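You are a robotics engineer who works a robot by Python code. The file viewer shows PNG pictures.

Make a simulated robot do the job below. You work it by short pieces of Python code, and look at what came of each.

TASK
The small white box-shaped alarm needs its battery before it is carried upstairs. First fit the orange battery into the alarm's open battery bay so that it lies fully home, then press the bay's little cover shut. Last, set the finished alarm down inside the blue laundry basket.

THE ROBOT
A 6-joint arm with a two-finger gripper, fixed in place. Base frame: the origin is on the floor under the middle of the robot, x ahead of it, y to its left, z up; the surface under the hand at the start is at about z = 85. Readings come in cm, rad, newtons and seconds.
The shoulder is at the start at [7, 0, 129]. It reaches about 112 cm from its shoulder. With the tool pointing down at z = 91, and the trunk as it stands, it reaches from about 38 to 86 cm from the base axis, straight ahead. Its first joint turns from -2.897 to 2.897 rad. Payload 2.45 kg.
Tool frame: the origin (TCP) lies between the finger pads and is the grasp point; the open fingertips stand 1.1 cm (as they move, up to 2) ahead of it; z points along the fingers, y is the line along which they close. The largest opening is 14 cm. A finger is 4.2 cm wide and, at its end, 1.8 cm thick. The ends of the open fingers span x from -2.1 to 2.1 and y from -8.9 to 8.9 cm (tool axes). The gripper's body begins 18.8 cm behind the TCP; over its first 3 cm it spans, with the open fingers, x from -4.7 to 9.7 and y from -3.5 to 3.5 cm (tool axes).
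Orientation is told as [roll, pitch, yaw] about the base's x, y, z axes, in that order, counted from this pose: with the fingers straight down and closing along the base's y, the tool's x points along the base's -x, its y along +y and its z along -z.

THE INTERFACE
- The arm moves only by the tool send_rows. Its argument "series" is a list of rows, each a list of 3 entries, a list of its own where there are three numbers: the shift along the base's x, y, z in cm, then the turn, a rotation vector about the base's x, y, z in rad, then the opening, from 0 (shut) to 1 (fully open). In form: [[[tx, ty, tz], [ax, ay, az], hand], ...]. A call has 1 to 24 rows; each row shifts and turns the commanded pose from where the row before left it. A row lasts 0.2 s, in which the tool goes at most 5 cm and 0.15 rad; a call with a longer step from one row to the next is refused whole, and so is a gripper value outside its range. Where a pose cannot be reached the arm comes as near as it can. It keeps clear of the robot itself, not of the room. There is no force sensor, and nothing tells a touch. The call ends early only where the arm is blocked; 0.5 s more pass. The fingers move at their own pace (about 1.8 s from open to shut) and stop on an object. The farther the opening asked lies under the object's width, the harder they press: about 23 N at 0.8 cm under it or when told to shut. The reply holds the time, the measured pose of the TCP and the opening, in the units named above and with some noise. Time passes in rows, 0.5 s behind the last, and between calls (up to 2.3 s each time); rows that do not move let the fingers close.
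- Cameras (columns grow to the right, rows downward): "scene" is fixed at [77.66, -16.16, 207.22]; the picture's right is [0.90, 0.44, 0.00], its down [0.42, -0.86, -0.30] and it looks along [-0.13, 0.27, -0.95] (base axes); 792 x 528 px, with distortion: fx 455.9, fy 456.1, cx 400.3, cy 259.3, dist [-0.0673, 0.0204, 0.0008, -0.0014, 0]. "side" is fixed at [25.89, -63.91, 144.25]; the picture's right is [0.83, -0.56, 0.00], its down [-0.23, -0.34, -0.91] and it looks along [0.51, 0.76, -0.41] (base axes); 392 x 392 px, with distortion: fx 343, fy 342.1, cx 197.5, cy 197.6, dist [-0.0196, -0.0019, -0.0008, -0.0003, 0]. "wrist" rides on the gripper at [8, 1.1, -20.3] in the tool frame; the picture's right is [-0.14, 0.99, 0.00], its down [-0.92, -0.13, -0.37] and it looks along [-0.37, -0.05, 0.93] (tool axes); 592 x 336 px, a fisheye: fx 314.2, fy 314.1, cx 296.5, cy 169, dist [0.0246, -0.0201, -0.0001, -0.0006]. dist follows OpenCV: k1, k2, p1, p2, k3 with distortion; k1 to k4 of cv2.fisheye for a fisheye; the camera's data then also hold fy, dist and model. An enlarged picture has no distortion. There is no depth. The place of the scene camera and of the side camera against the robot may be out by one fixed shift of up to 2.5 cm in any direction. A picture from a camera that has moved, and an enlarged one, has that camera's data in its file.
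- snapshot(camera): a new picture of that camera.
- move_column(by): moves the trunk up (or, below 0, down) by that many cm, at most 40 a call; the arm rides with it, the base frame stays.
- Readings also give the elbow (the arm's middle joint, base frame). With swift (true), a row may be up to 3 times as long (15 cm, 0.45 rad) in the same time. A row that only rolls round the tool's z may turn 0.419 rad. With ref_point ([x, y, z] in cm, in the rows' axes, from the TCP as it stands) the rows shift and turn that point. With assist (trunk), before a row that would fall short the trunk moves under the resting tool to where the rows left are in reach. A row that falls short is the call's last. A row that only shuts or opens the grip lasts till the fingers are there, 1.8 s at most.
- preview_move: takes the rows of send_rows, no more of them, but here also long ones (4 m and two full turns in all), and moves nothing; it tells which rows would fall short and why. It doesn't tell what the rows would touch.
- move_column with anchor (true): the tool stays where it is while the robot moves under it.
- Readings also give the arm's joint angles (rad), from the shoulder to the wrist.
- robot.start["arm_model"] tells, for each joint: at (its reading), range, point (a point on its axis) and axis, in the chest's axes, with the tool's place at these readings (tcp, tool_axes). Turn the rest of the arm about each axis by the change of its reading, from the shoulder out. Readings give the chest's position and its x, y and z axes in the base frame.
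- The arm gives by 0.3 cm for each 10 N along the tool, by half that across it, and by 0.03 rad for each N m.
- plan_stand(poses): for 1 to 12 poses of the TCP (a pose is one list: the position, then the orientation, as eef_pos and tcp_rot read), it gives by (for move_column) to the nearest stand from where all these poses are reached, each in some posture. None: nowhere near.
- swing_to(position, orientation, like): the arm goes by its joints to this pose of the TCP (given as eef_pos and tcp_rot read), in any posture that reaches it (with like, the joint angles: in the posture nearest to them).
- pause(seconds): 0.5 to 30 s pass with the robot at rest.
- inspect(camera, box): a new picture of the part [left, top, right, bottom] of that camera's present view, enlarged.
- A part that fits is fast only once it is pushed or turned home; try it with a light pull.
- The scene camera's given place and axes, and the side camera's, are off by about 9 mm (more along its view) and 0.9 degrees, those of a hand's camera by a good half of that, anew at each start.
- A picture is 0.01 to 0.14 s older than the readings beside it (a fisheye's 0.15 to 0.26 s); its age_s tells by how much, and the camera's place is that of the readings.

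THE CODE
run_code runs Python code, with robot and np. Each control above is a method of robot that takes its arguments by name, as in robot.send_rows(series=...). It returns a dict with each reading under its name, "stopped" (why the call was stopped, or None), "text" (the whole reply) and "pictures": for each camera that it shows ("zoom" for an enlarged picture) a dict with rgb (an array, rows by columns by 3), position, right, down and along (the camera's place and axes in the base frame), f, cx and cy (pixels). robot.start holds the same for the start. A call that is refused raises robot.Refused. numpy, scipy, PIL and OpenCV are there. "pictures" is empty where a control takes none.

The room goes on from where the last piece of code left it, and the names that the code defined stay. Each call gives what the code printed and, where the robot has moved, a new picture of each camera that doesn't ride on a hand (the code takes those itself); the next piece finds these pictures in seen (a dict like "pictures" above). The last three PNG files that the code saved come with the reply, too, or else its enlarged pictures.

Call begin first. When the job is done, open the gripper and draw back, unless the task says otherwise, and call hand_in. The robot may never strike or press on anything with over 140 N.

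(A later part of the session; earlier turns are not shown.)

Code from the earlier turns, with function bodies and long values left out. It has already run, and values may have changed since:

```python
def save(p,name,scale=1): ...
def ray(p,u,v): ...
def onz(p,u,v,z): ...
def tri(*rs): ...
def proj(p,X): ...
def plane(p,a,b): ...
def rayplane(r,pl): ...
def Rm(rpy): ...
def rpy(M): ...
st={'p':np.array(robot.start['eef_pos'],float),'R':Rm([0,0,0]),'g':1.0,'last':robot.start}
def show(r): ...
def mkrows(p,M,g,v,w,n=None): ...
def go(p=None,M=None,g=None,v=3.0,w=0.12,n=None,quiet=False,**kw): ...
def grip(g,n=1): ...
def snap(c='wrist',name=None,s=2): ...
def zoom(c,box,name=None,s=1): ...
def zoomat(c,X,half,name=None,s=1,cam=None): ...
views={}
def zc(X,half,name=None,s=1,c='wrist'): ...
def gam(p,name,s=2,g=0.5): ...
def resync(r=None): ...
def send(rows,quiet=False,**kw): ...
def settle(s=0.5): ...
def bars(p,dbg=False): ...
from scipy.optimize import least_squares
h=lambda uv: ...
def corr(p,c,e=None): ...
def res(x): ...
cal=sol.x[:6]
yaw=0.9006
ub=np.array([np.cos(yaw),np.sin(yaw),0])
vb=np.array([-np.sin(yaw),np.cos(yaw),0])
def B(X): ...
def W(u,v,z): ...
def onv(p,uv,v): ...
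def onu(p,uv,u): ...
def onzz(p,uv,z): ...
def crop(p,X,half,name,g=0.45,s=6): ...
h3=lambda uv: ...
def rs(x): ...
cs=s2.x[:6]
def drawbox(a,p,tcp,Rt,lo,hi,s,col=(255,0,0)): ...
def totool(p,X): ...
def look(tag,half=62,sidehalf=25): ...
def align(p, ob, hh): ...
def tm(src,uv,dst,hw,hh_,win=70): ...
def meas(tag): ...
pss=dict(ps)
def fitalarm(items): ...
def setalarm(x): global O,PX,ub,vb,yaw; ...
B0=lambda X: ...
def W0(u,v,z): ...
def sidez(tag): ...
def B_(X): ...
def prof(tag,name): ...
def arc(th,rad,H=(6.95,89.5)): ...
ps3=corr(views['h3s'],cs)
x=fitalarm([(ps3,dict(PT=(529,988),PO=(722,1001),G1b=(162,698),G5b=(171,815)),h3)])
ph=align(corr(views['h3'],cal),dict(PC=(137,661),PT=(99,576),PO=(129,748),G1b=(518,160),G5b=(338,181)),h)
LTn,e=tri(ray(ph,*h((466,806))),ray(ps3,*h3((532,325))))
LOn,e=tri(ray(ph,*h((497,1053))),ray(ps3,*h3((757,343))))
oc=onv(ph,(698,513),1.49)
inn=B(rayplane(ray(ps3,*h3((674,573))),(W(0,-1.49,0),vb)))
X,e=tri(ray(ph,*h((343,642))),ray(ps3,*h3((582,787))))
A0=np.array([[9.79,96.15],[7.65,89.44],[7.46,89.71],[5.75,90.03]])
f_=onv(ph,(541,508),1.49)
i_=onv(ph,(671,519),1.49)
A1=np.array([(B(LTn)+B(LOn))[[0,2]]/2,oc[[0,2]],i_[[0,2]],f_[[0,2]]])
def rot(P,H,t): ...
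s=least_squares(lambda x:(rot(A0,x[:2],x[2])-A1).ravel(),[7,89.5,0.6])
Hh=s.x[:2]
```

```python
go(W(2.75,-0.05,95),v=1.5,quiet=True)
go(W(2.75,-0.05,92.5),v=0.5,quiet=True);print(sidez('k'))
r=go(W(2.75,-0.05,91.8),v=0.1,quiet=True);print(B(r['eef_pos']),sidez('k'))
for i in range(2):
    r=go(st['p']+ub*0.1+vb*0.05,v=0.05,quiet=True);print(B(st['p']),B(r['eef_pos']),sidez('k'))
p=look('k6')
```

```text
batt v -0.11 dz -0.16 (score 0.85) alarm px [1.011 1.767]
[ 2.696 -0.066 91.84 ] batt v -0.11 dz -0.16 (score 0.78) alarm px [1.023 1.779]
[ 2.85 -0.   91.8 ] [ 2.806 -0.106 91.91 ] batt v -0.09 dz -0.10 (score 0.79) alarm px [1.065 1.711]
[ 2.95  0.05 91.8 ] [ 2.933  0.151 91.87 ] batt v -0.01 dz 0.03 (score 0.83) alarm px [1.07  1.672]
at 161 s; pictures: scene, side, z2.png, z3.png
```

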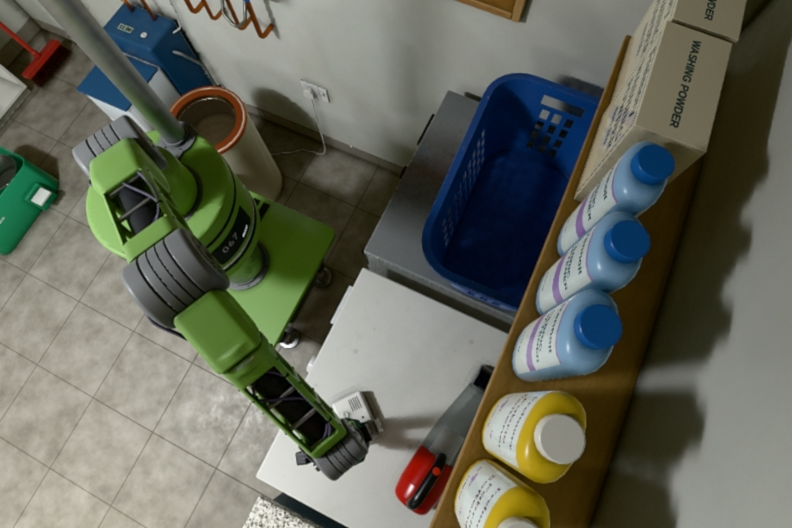

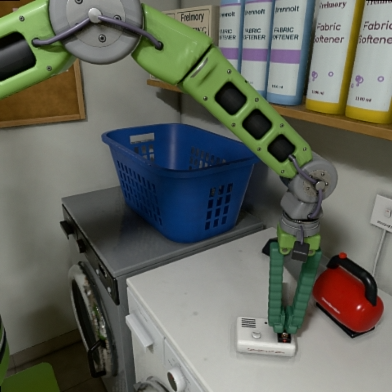

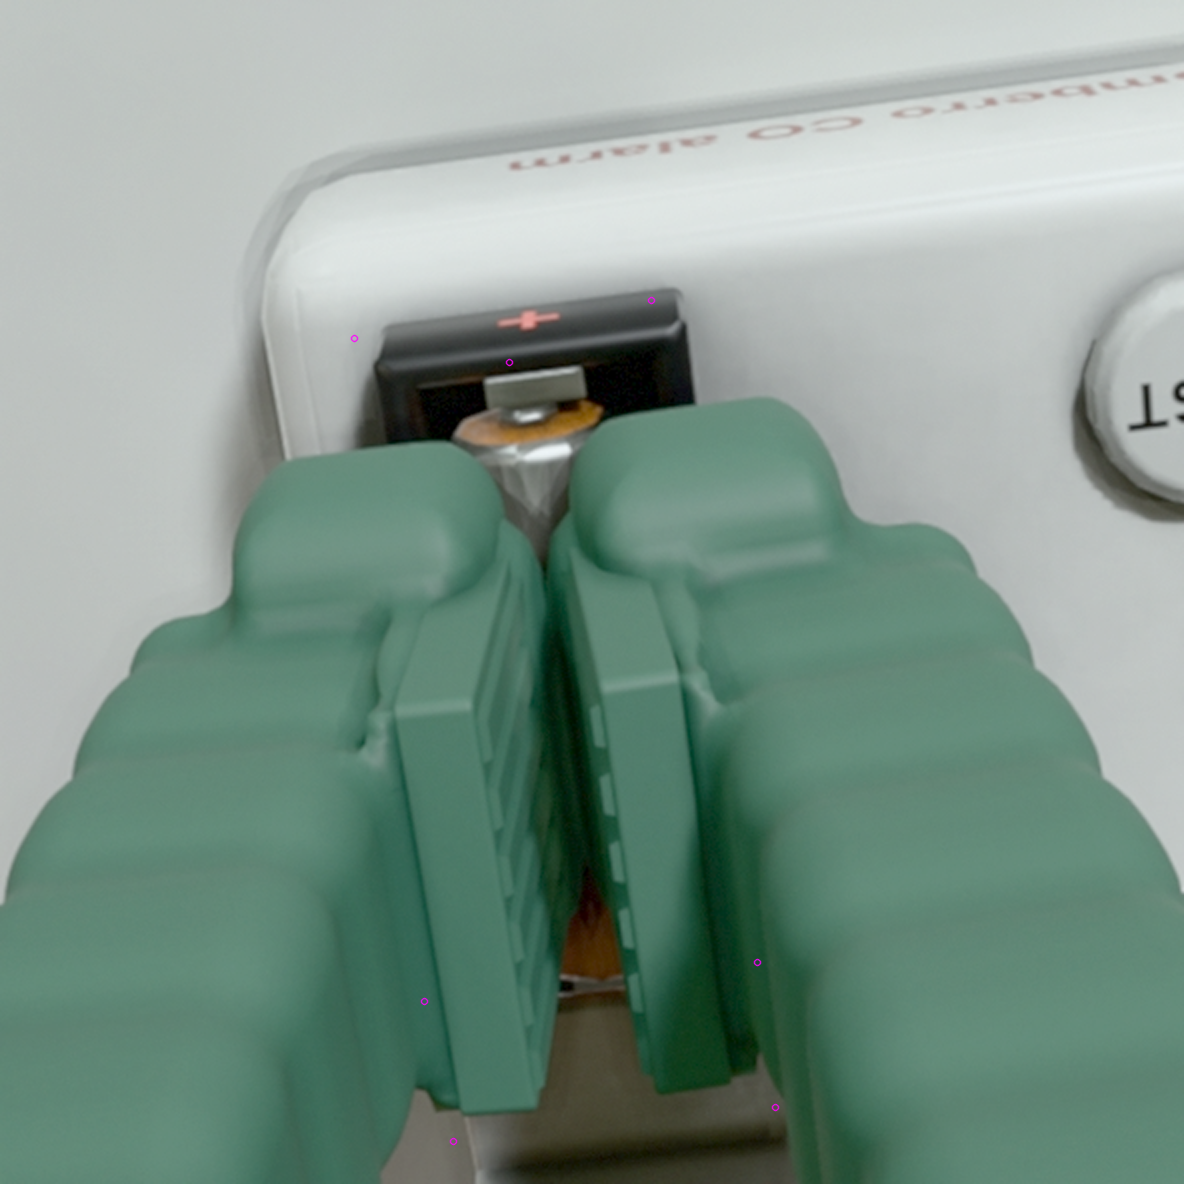

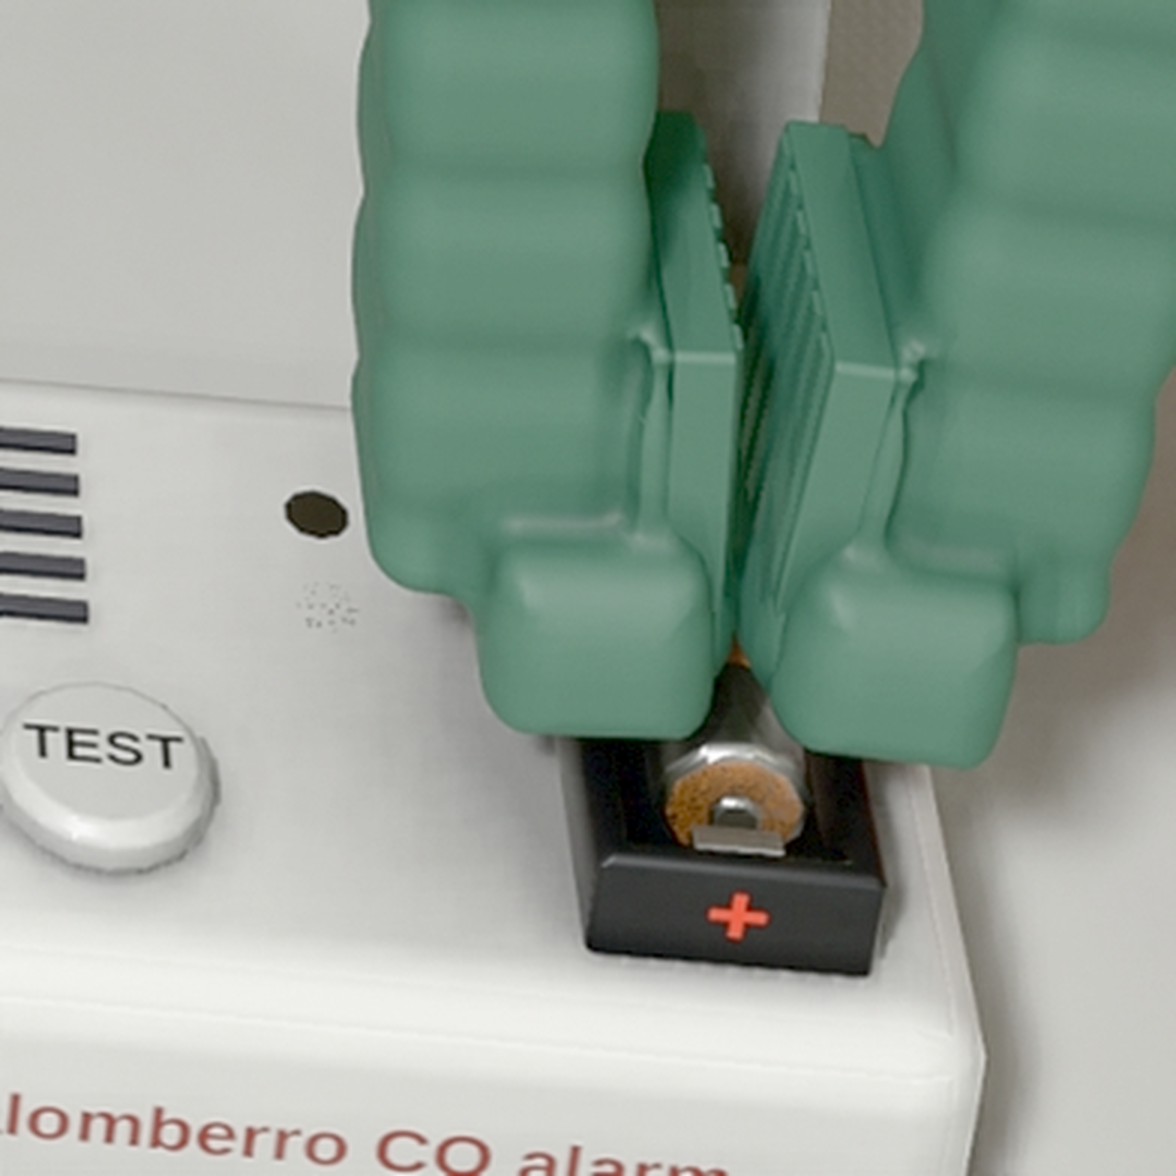

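```python
for z in (91.4,91.0,90.6,90.25,89.9):
    q=st['p']+vb*0.04+ub*0.04;q[2]=z
    r=go(q,v=0.08,quiet=True);s=sidez('k');print(B(st['p']),B(r['eef_pos']),r['width'],s)
    if float(s.split('dz ')[1].split()[0])<-0.25: break
p=look('k7')
```

```text
[ 2.99  0.09 91.4 ] [ 2.938  0.129 91.83 ] 0.0 batt v -0.00 dz 0.04 (score 0.81) alarm px [1.114 1.73 ]
t 163.6 pos [70.06, -29.1, 91.88] rot [-0.007, -0.008, 0.89] w 0.0 q [0.433, 1.047, 0.0, 1.257, 0.003, 0.831, -1.325] stop None chest 129.05
   cmd [ 70.057 -28.988  91.   ] [0.0, 0.0, 0.894]
[ 3.03  0.13 91.  ] [ 2.944  0.057 91.88 ] 0.0 batt v -0.01 dz 0.04 (score 0.82) alarm px [1.226 1.713]
t 164.9 pos [70.09, -29.09, 91.86] rot [-0.008, -0.008, 0.89] w 0.0 q [0.433, 1.049, 0.0, 1.253, 0.003, 0.831, -1.325] stop None chest 129.04
   cmd [ 70.05  -28.931  90.6  ] [0.0, 0.0, 0.894]
[ 3.07  0.17 90.6 ] [ 2.971  0.04  91.86 ] 0.0 batt v -0.01 dz 0.05 (score 0.77) alarm px [1.407 1.619]
t 166.0 pos [70.11, -29.07, 91.84] rot [-0.012, -0.004, 0.889] w 0.0 q [0.431, 1.049, 0.0, 1.255, 0.002, 0.827, -1.321] stop None chest 129.05
   cmd [ 70.044 -28.875  90.25 ] [0.0, 0.0, 0.894]
[ 3.11  0.21 90.25] [ 2.999  0.037 91.84 ] 0.0 batt v -0.01 dz 0.06 (score 0.77) alarm px [1.65  1.437]
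t 167.1 pos [70.19, -29.01, 91.6] rot [-0.015, -0.005, 0.891] w 0.0 q [0.431, 1.051, 0.0, 1.251, 0.002, 0.827, -1.321] stop None chest 128.97
   cmd [ 70.038 -28.819  89.9  ] [0.0, 0.0, 0.894]
[ 3.15  0.25 89.9 ] [ 3.096  0.012 91.6  ] 0.0 batt v -0.02 dz 0.08 (score 0.82) alarm px [1.873 1.26 ]
at 167 s; pictures: scene, side, z2.png, z3.png
```

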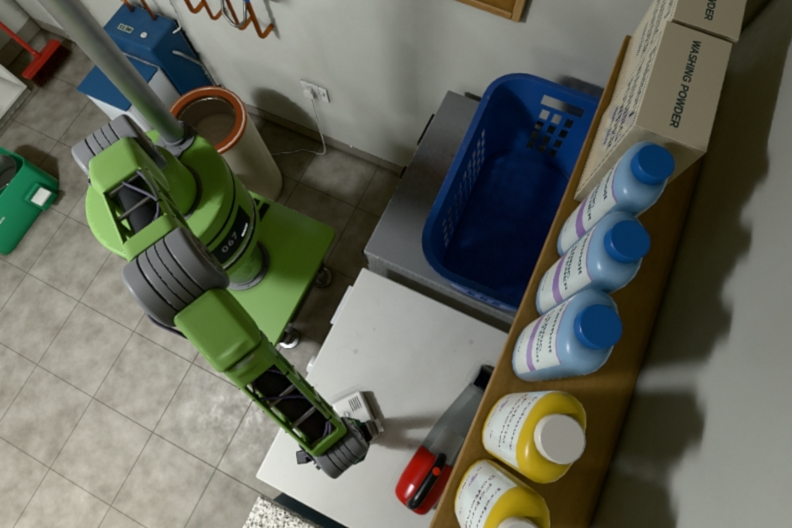

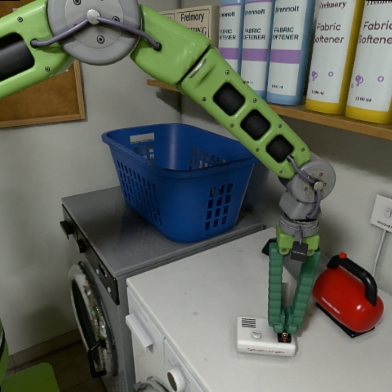

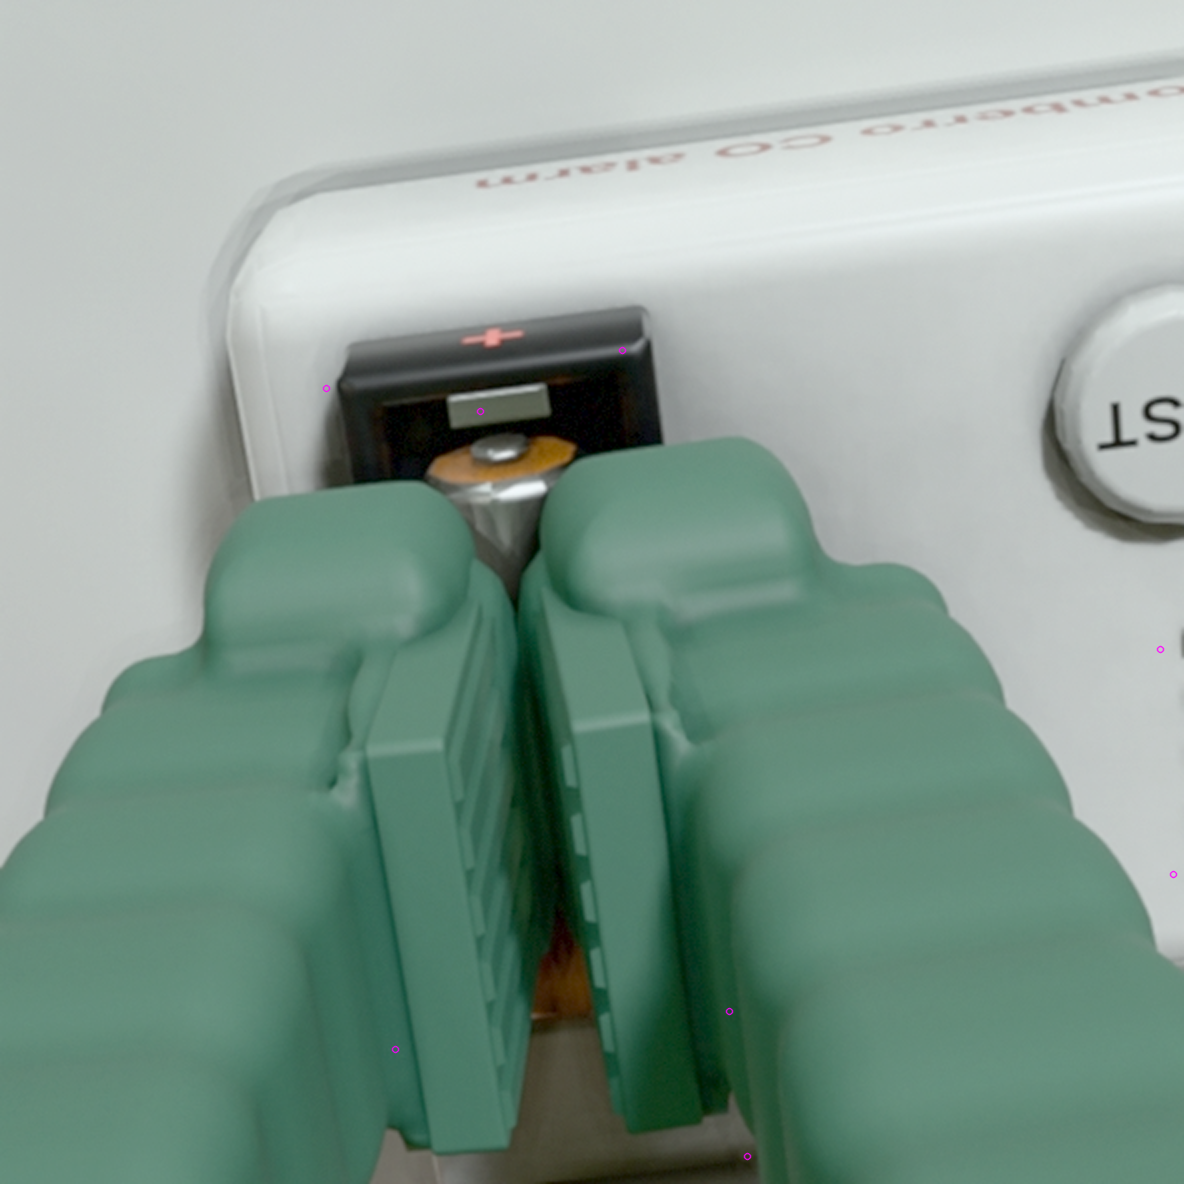

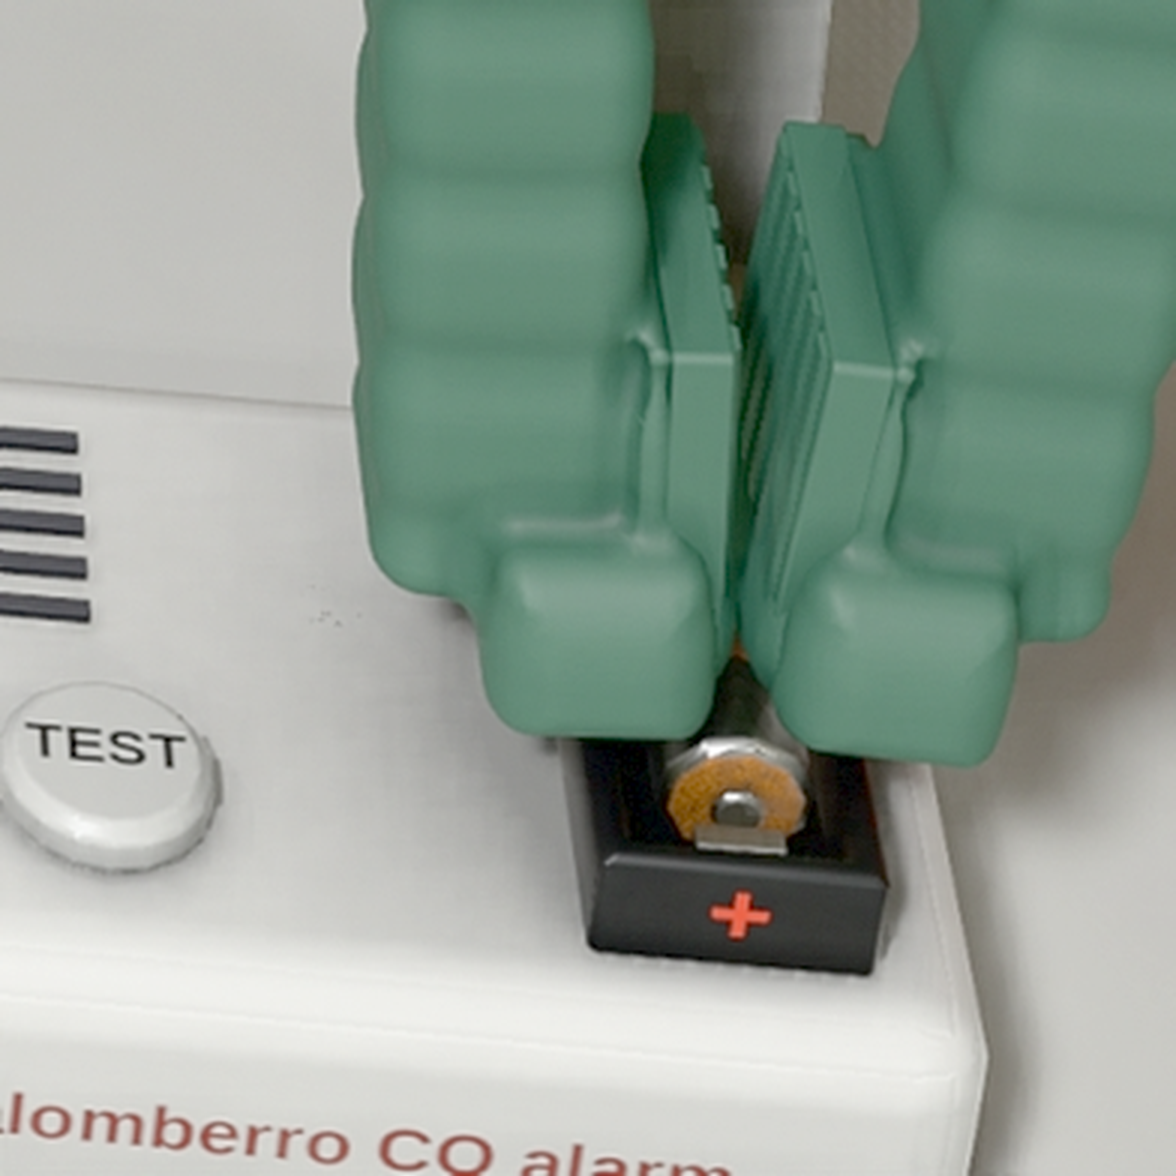

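```python
r=go(W(2.95,0.05,91.75),v=0.15,quiet=True);print(B(r['eef_pos']),sidez('k'))
for i in range(6):
    r=go(st['p']-ub*0.07,v=0.035,quiet=True);s=sidez('k');print(B(st['p']),B(r['eef_pos']),s)
    if float(s.split('dz ')[1].split()[0])<-0.07: break
go(st['p']+[0,0,0.8],v=0.15,quiet=True);go(st['p']+[0,0,3],v=1,quiet=True);print(sidez('k'))
grip(0.4);settle()
views['n2']=zc(W(3,0,89.3),45);gam(views['n2'],'z2.png',g=0.5)
views['n2s']=zoom('side',[252,300,304,352]);gam(views['n2s'],'z3.png',s=3,g=0.6)
```

```text
[ 2.973  0.054 91.81 ] batt v -0.02 dz 0.13 (score 0.79) alarm px [1.205 3.648]
[ 2.88  0.05 91.75] [ 2.932  0.072 91.81 ] batt v -0.02 dz 0.11 (score 0.75) alarm px [0.9  4.58]
[ 2.81  0.05 91.75] [ 2.813  0.028 91.87 ] batt v -0.02 dz 0.10 (score 0.81) alarm px [1.968 6.6  ]
[ 2.74  0.05 91.75] [ 2.806  0.022 91.87 ] batt v -0.03 dz 0.09 (score 0.77) alarm px [2.106 6.926]
[ 2.67  0.05 91.75] [ 2.818  0.007 91.77 ] batt v -0.03 dz 0.08 (score 0.80) alarm px [ 3.684 10.22 ]
[ 2.6   0.05 91.75] [ 2.784  0.017 91.77 ] batt v -0.03 dz 0.07 (score 0.79) alarm px [ 3.66  11.111]
[ 2.53  0.05 91.75] [ 2.55  -0.107 91.95 ] batt v -0.04 dz 0.06 (score 0.79) alarm px [ 5.333 13.861]
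batt v -0.04 dz 0.00 (score 0.84) alarm px [ 5.285 14.213]
t 178.2 pos [69.82, -29.41, 95.49] rot [-0.005, -0.005, 0.89] w 5.61 q [0.44, 0.986, 0.0, 1.269, 0.005, 0.881, -1.333] stop None chest 128.93
   cmd [ 69.806 -29.427  95.55 ] [0.0, 0.0, 0.894]
at 179 s; pictures: scene, side, z2.png, z3.png
```

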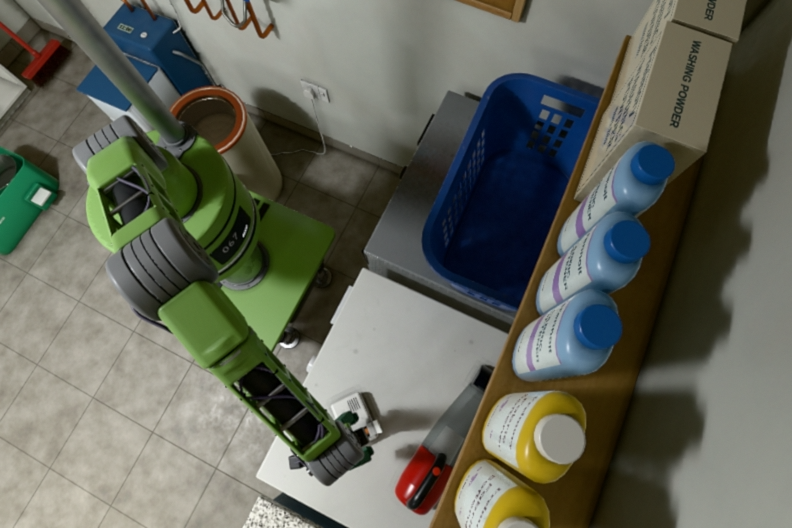

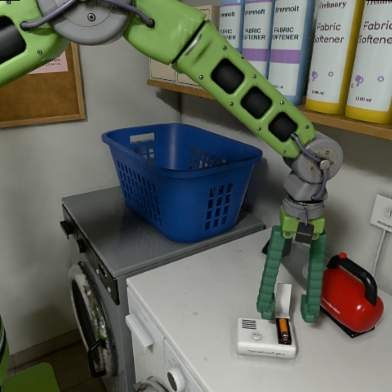

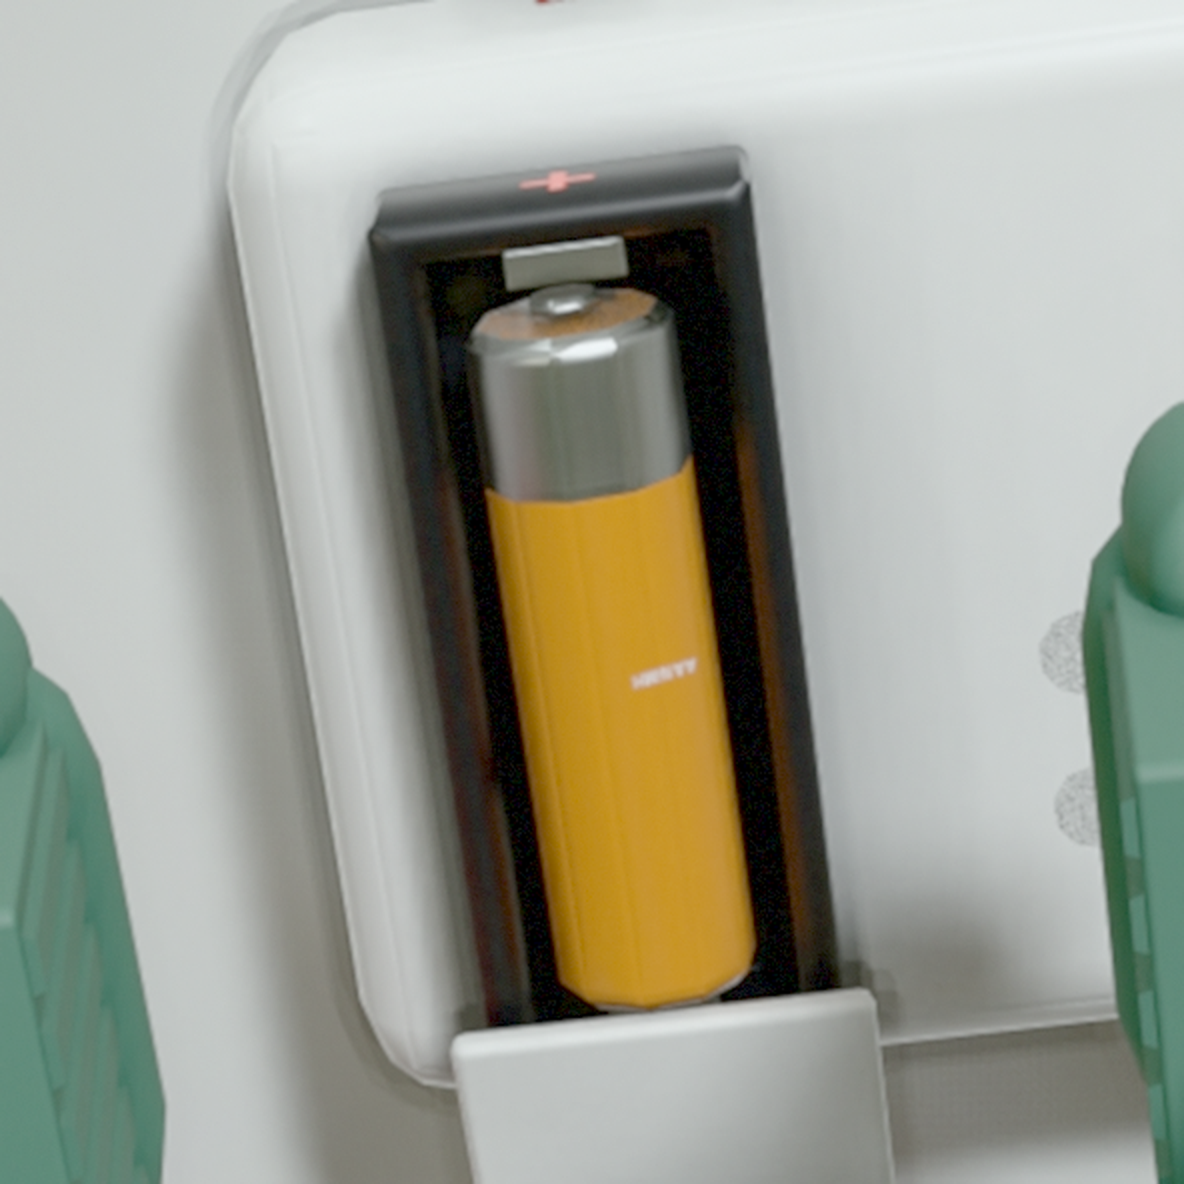

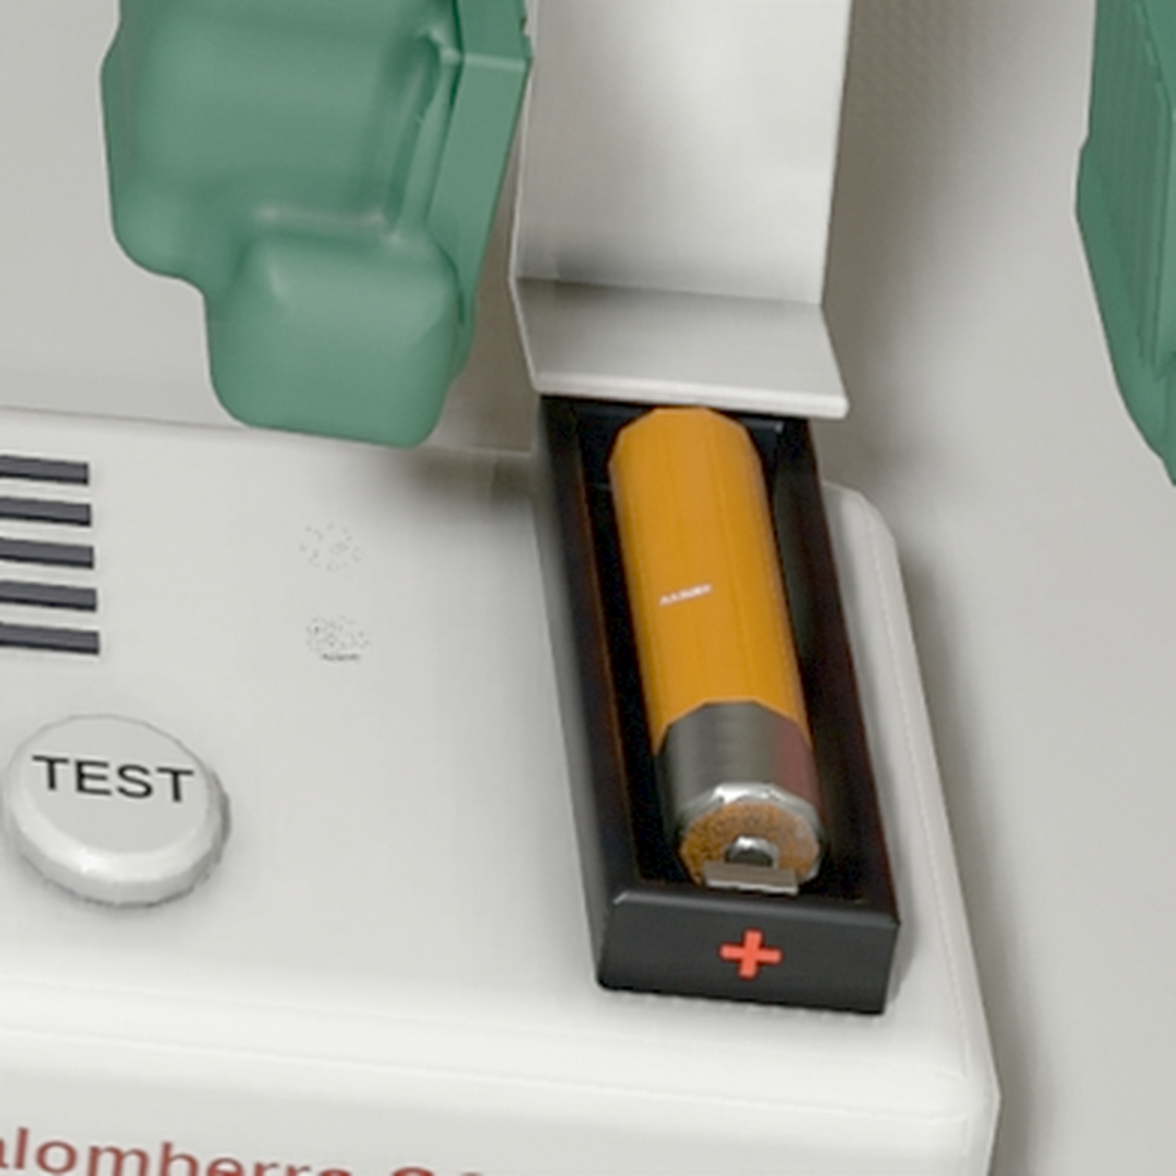

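```python
x=fitalarm([(pss,dict(PC=(751,877),PT=(619,898),PO=(895,919),G1b=(88,472),G5b=(99,642)),h3)]);setalarm(x)
go(st['p']+[0,0,6],quiet=True);grip(0.0)
go(W(13.0,0,101.5),[0,0,yaw],v=2,quiet=True)
def lidp(th,s=5.9):
    th=np.radians(th);return W(6.78-s*np.cos(th)+0.82*np.sin(th)+1.85,0,89.57+s*np.sin(th)+0.82*np.cos(th)+2.15)
go(W(13.0,0,97.1),v=1,quiet=True)
def path(pts,g=None):
    rows=[];q=st['p'].copy()
    for P in pts: rows.append([(P-q).tolist(),[0,0,0],st['g'] if g is None else g]);q=P
    return send(rows,quiet=True)
go(lidp(110),v=0.4,quiet=True)
path([lidp(t) for t in np.arange(107,44,-3)]);settle()
views['c1s']=zoom('side',[245,280,320,355]);gam(views['c1s'],'z3.png',s=3,g=0.7)
views['c1']=zc(W(3,0,90.5),60);gam(views['c1'],'z2.png',g=0.7)
```

```text
alarm [ 68.034 -31.831   0.886] res [ 0.298 -0.073 -0.21  -0.745  0.691  1.037 -0.33   0.038 -0.504 -0.396]
t 180.9 pos [69.83, -29.37, 101.41] rot [-0.005, -0.001, 0.891] w 0.0 q [0.438, 0.906, 0.0, 1.257, 0.0, 0.974, -1.328] stop None chest 128.93
   cmd [ 69.806 -29.427 101.55 ] [0.0, 0.0, 0.894]
at 190 s; pictures: scene, side, z3.png, z2.png
```

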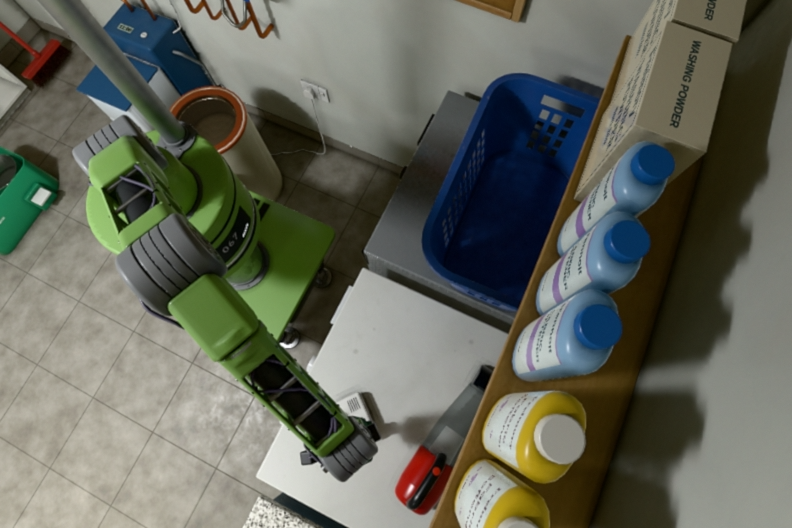

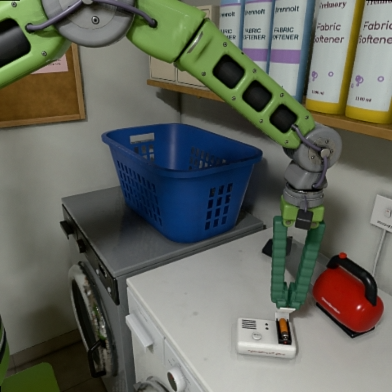

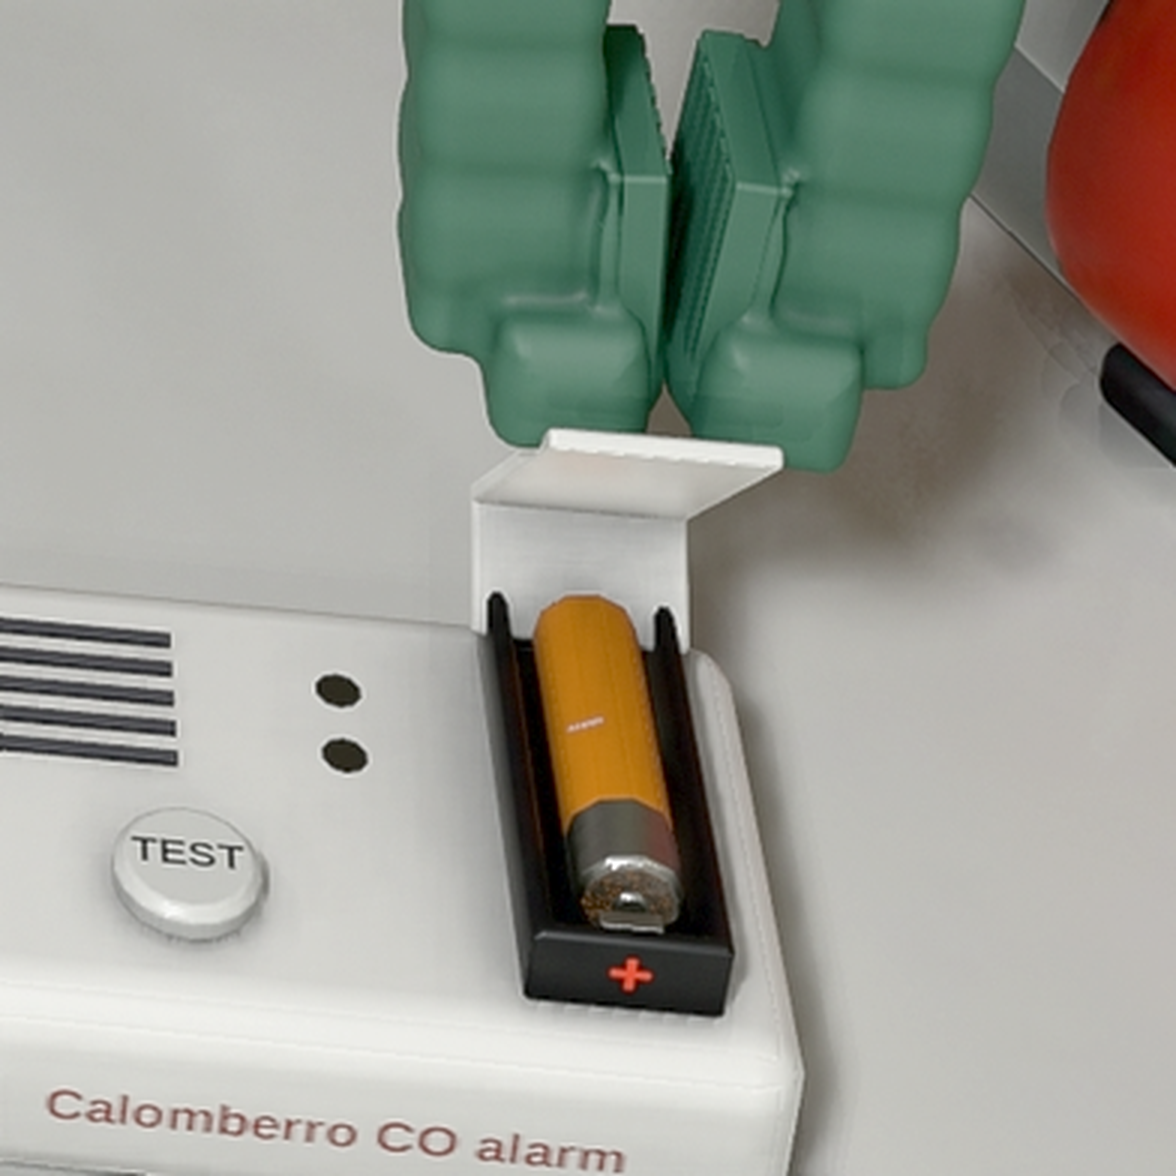

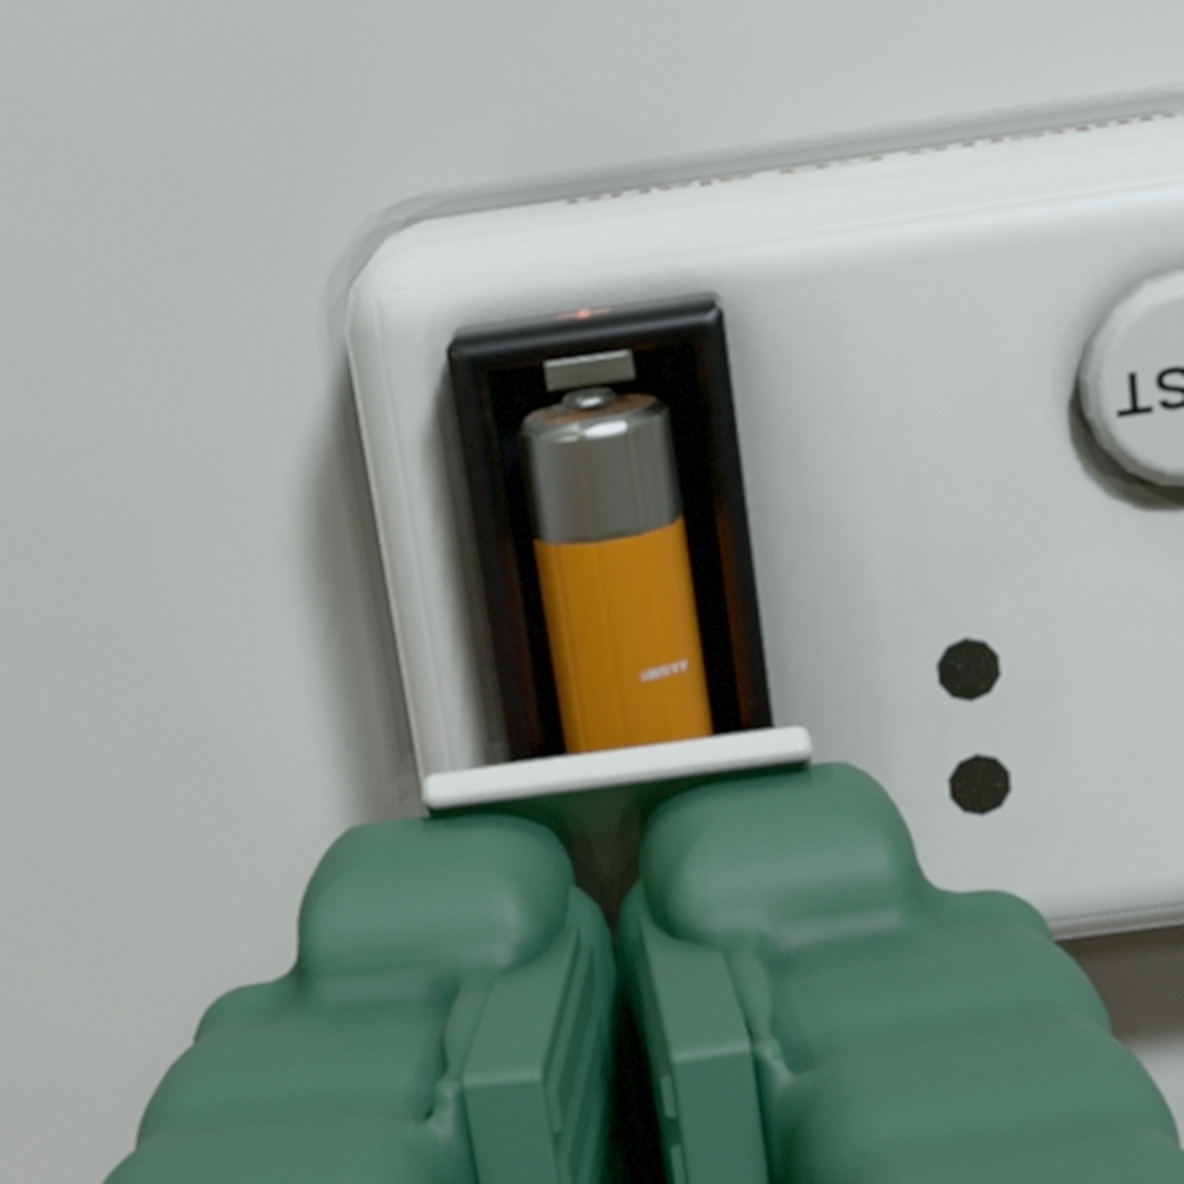

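```python
path([lidp(t) for t in np.arange(44,4,-2.5)]);r=settle();print(B(st['p']),B(r['eef_pos']))
views['c2s']=zoom('side',[252,300,304,352]);gam(views['c2s'],'z3.png',s=3,g=0.8)
views['c2']=zc(W(2,0,90.5),60);gam(views['c2'],'z2.png',g=0.7)
```

```text
[ 2.861 -0.    93.203] [ 2.894 -0.175 93.14 ]
at 194 s; pictures: scene, side, z3.png, z2.png
```

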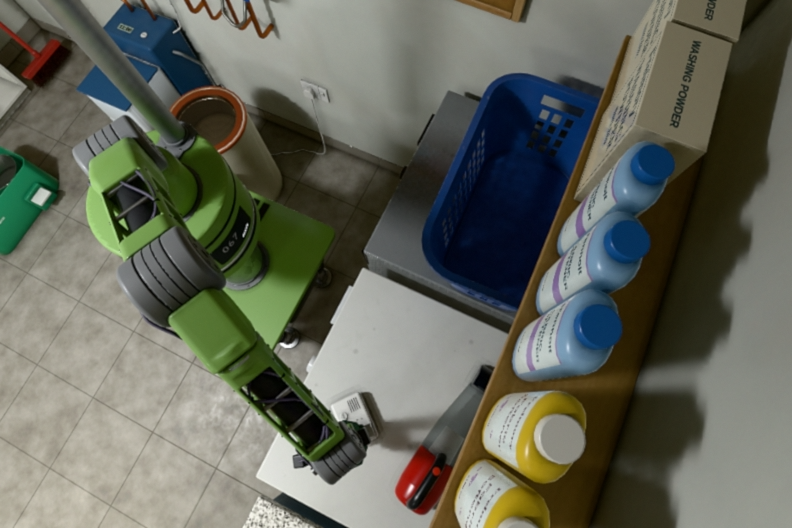

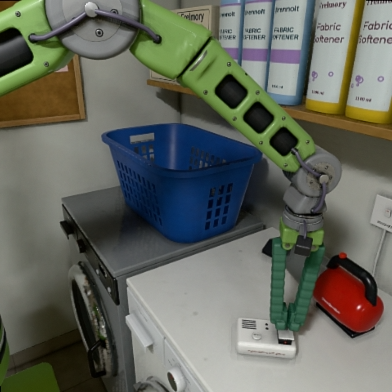

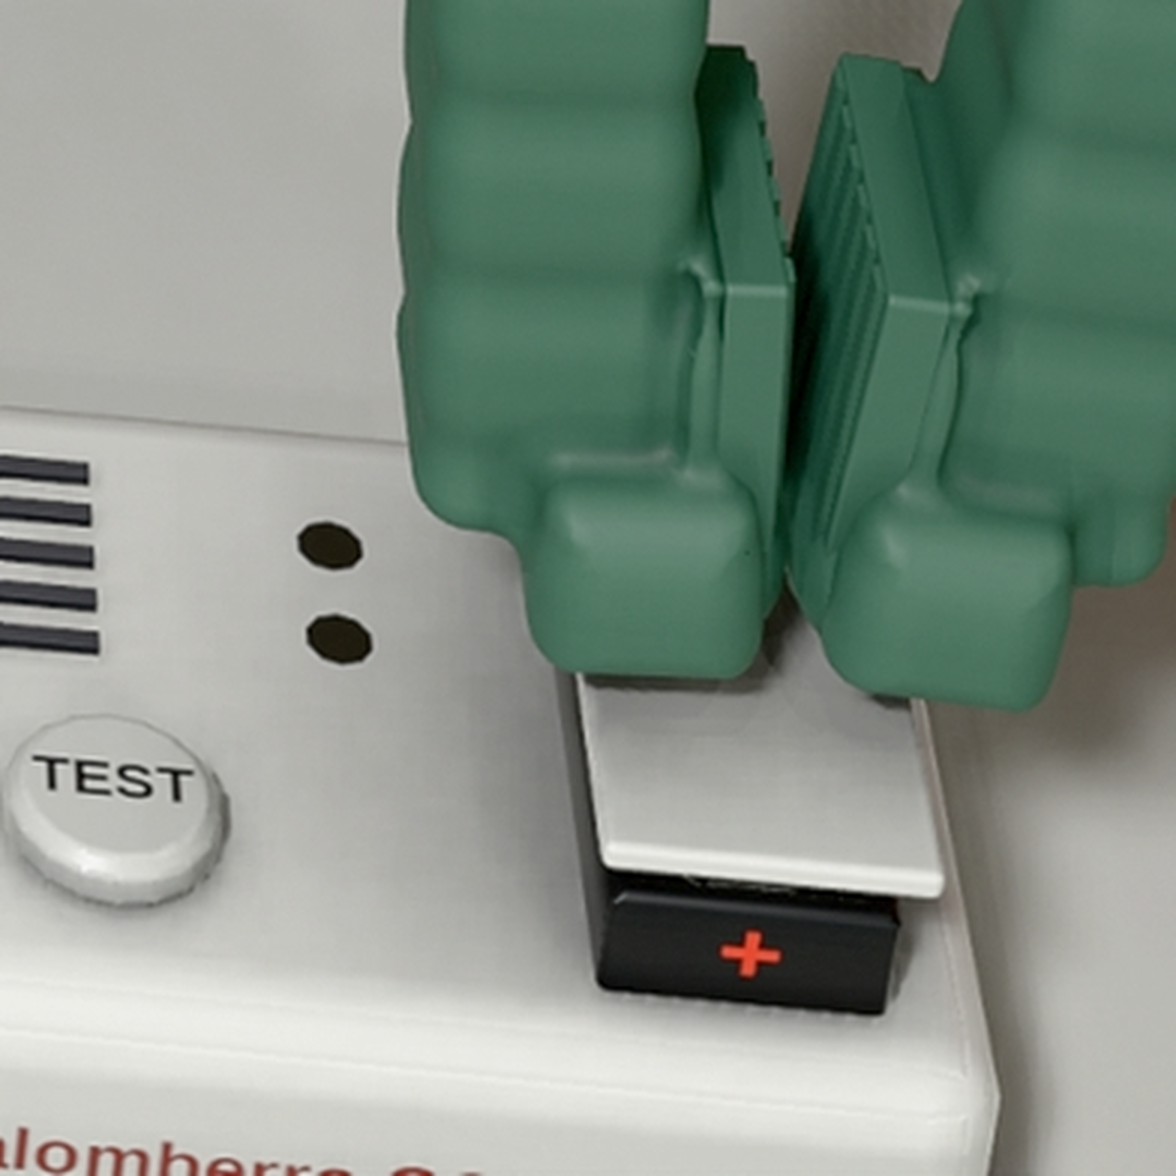

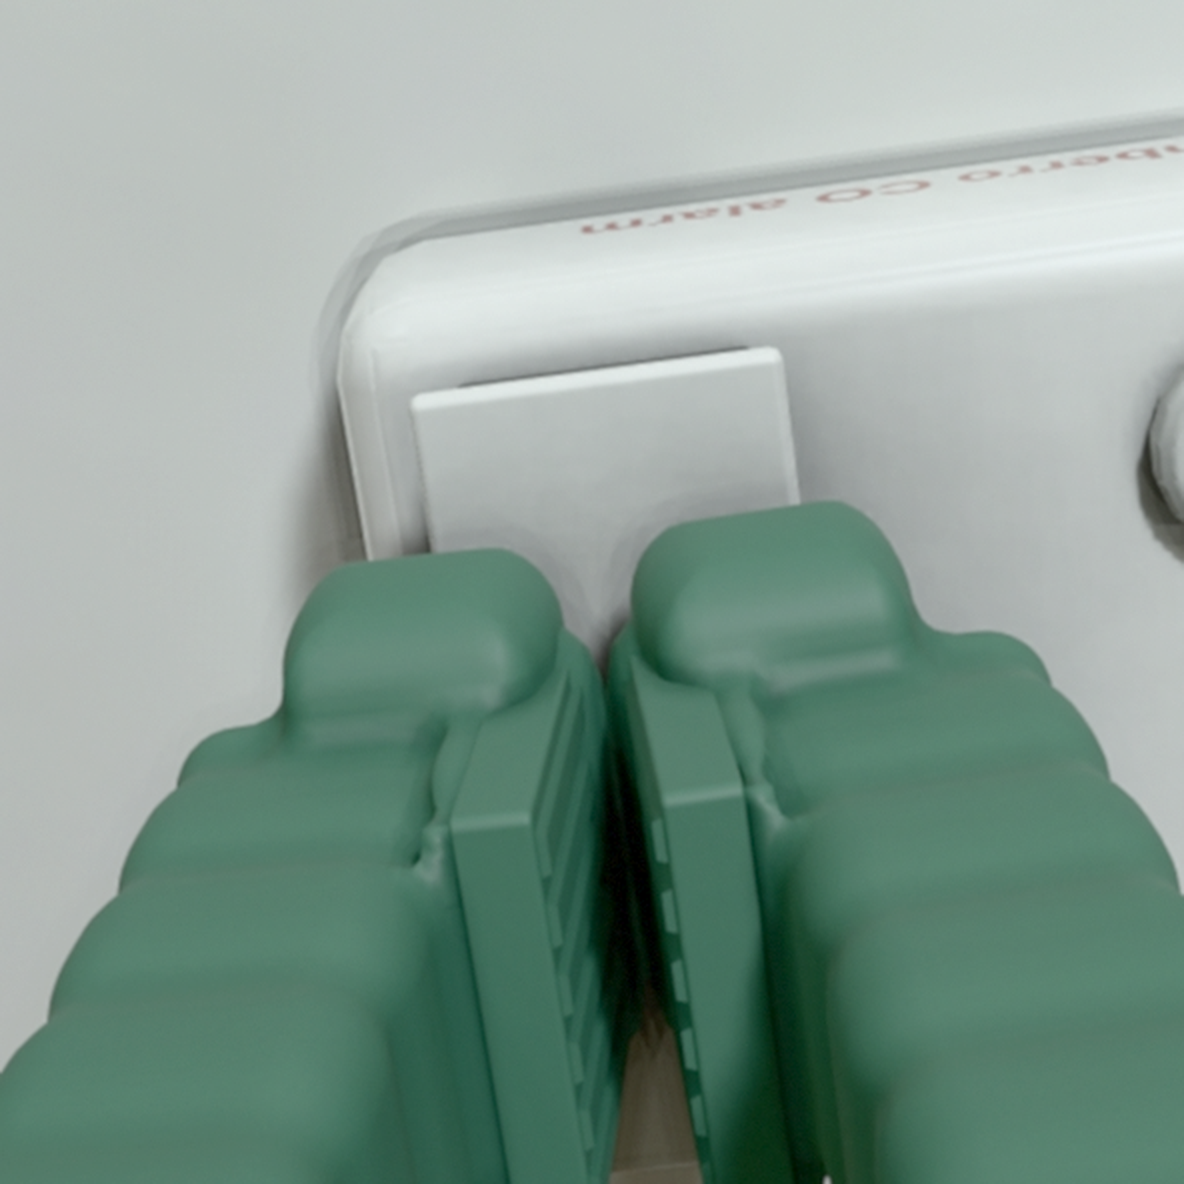

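```python
pc2=corr(views['c2'],cal)
for a,b in(((776,352),(604,854)),((415,401),(942,884))):
    X,e=tri(ray(pc2,*h(a)),ray(pss,*h3(b)));print(B(X),e)
def lidz():
    v=zoom('side',[252,300,304,352]);uv,s=tm(views['c2s'],h3((770,870)),v,50,7,25) if False else tm(views['c2s'],h3((915,880)),v,14,10,20);u2,_=tm(views['c2s'],h3((751,953)),v,18,12,25)
    a=u2-h3((751,953));return 'lid px',uv-h3((915,880))-a,round(s,2),'alarm',a
go(W(2.5,0.15,93.1),v=0.15,quiet=True)
for z in (92.7,92.4,92.1,91.9):
    r=go([st['p'][0],st['p'][1],z],v=0.1,quiet=True);print(z,B(r['eef_pos']),lidz())
go(st['p']+[0,0,1.3],v=0.15,quiet=True);go(st['p']+[0,0,4],v=1,quiet=True);settle(1.0);print(lidz())
views['c3s']=zoom('side',[252,300,304,352]);gam(views['c3s'],'z3.png',s=3,g=0.8)
```

```text
[-0.419  1.551 90.235] [0.03474993928075932, 0.03474993928075629]
[-0.415 -1.415 90.251] [0.046399010027397415, 0.04639901002739505]
92.7 [ 2.607 -0.061 92.64 ] ('lid px', array([-0.002,  0.056]), 1.0, 'alarm', array([-0.006,  0.005]))
92.4 [ 2.652  0.027 92.56 ] ('lid px', array([-0.028,  0.057]), 1.0, 'alarm', array([0.049, 0.058]))
92.1 [ 2.652  0.027 92.54 ] ('lid px', array([-0.043,  0.062]), 1.0, 'alarm', array([0.146, 0.088]))
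t 198.7 pos [69.69, -29.77, 92.54] rot [-0.007, -0.001, 0.881] w 0.0 q [0.445, 1.037, 0.0, 1.255, 0.0, 0.846, -1.325] stop None chest 128.91
   cmd [ 69.499 -29.8    91.9  ] [0.0, 0.0, 0.886]
91.9 [ 2.644  0.021 92.54 ] ('lid px', array([-0.045,  0.057]), 0.99, 'alarm', array([0.238, 0.117]))
('lid px', array([-0.049, -0.112]), 0.99, 'alarm', array([ 0.443, -0.009]))
at 203 s; pictures: scene, side, z3.png
```

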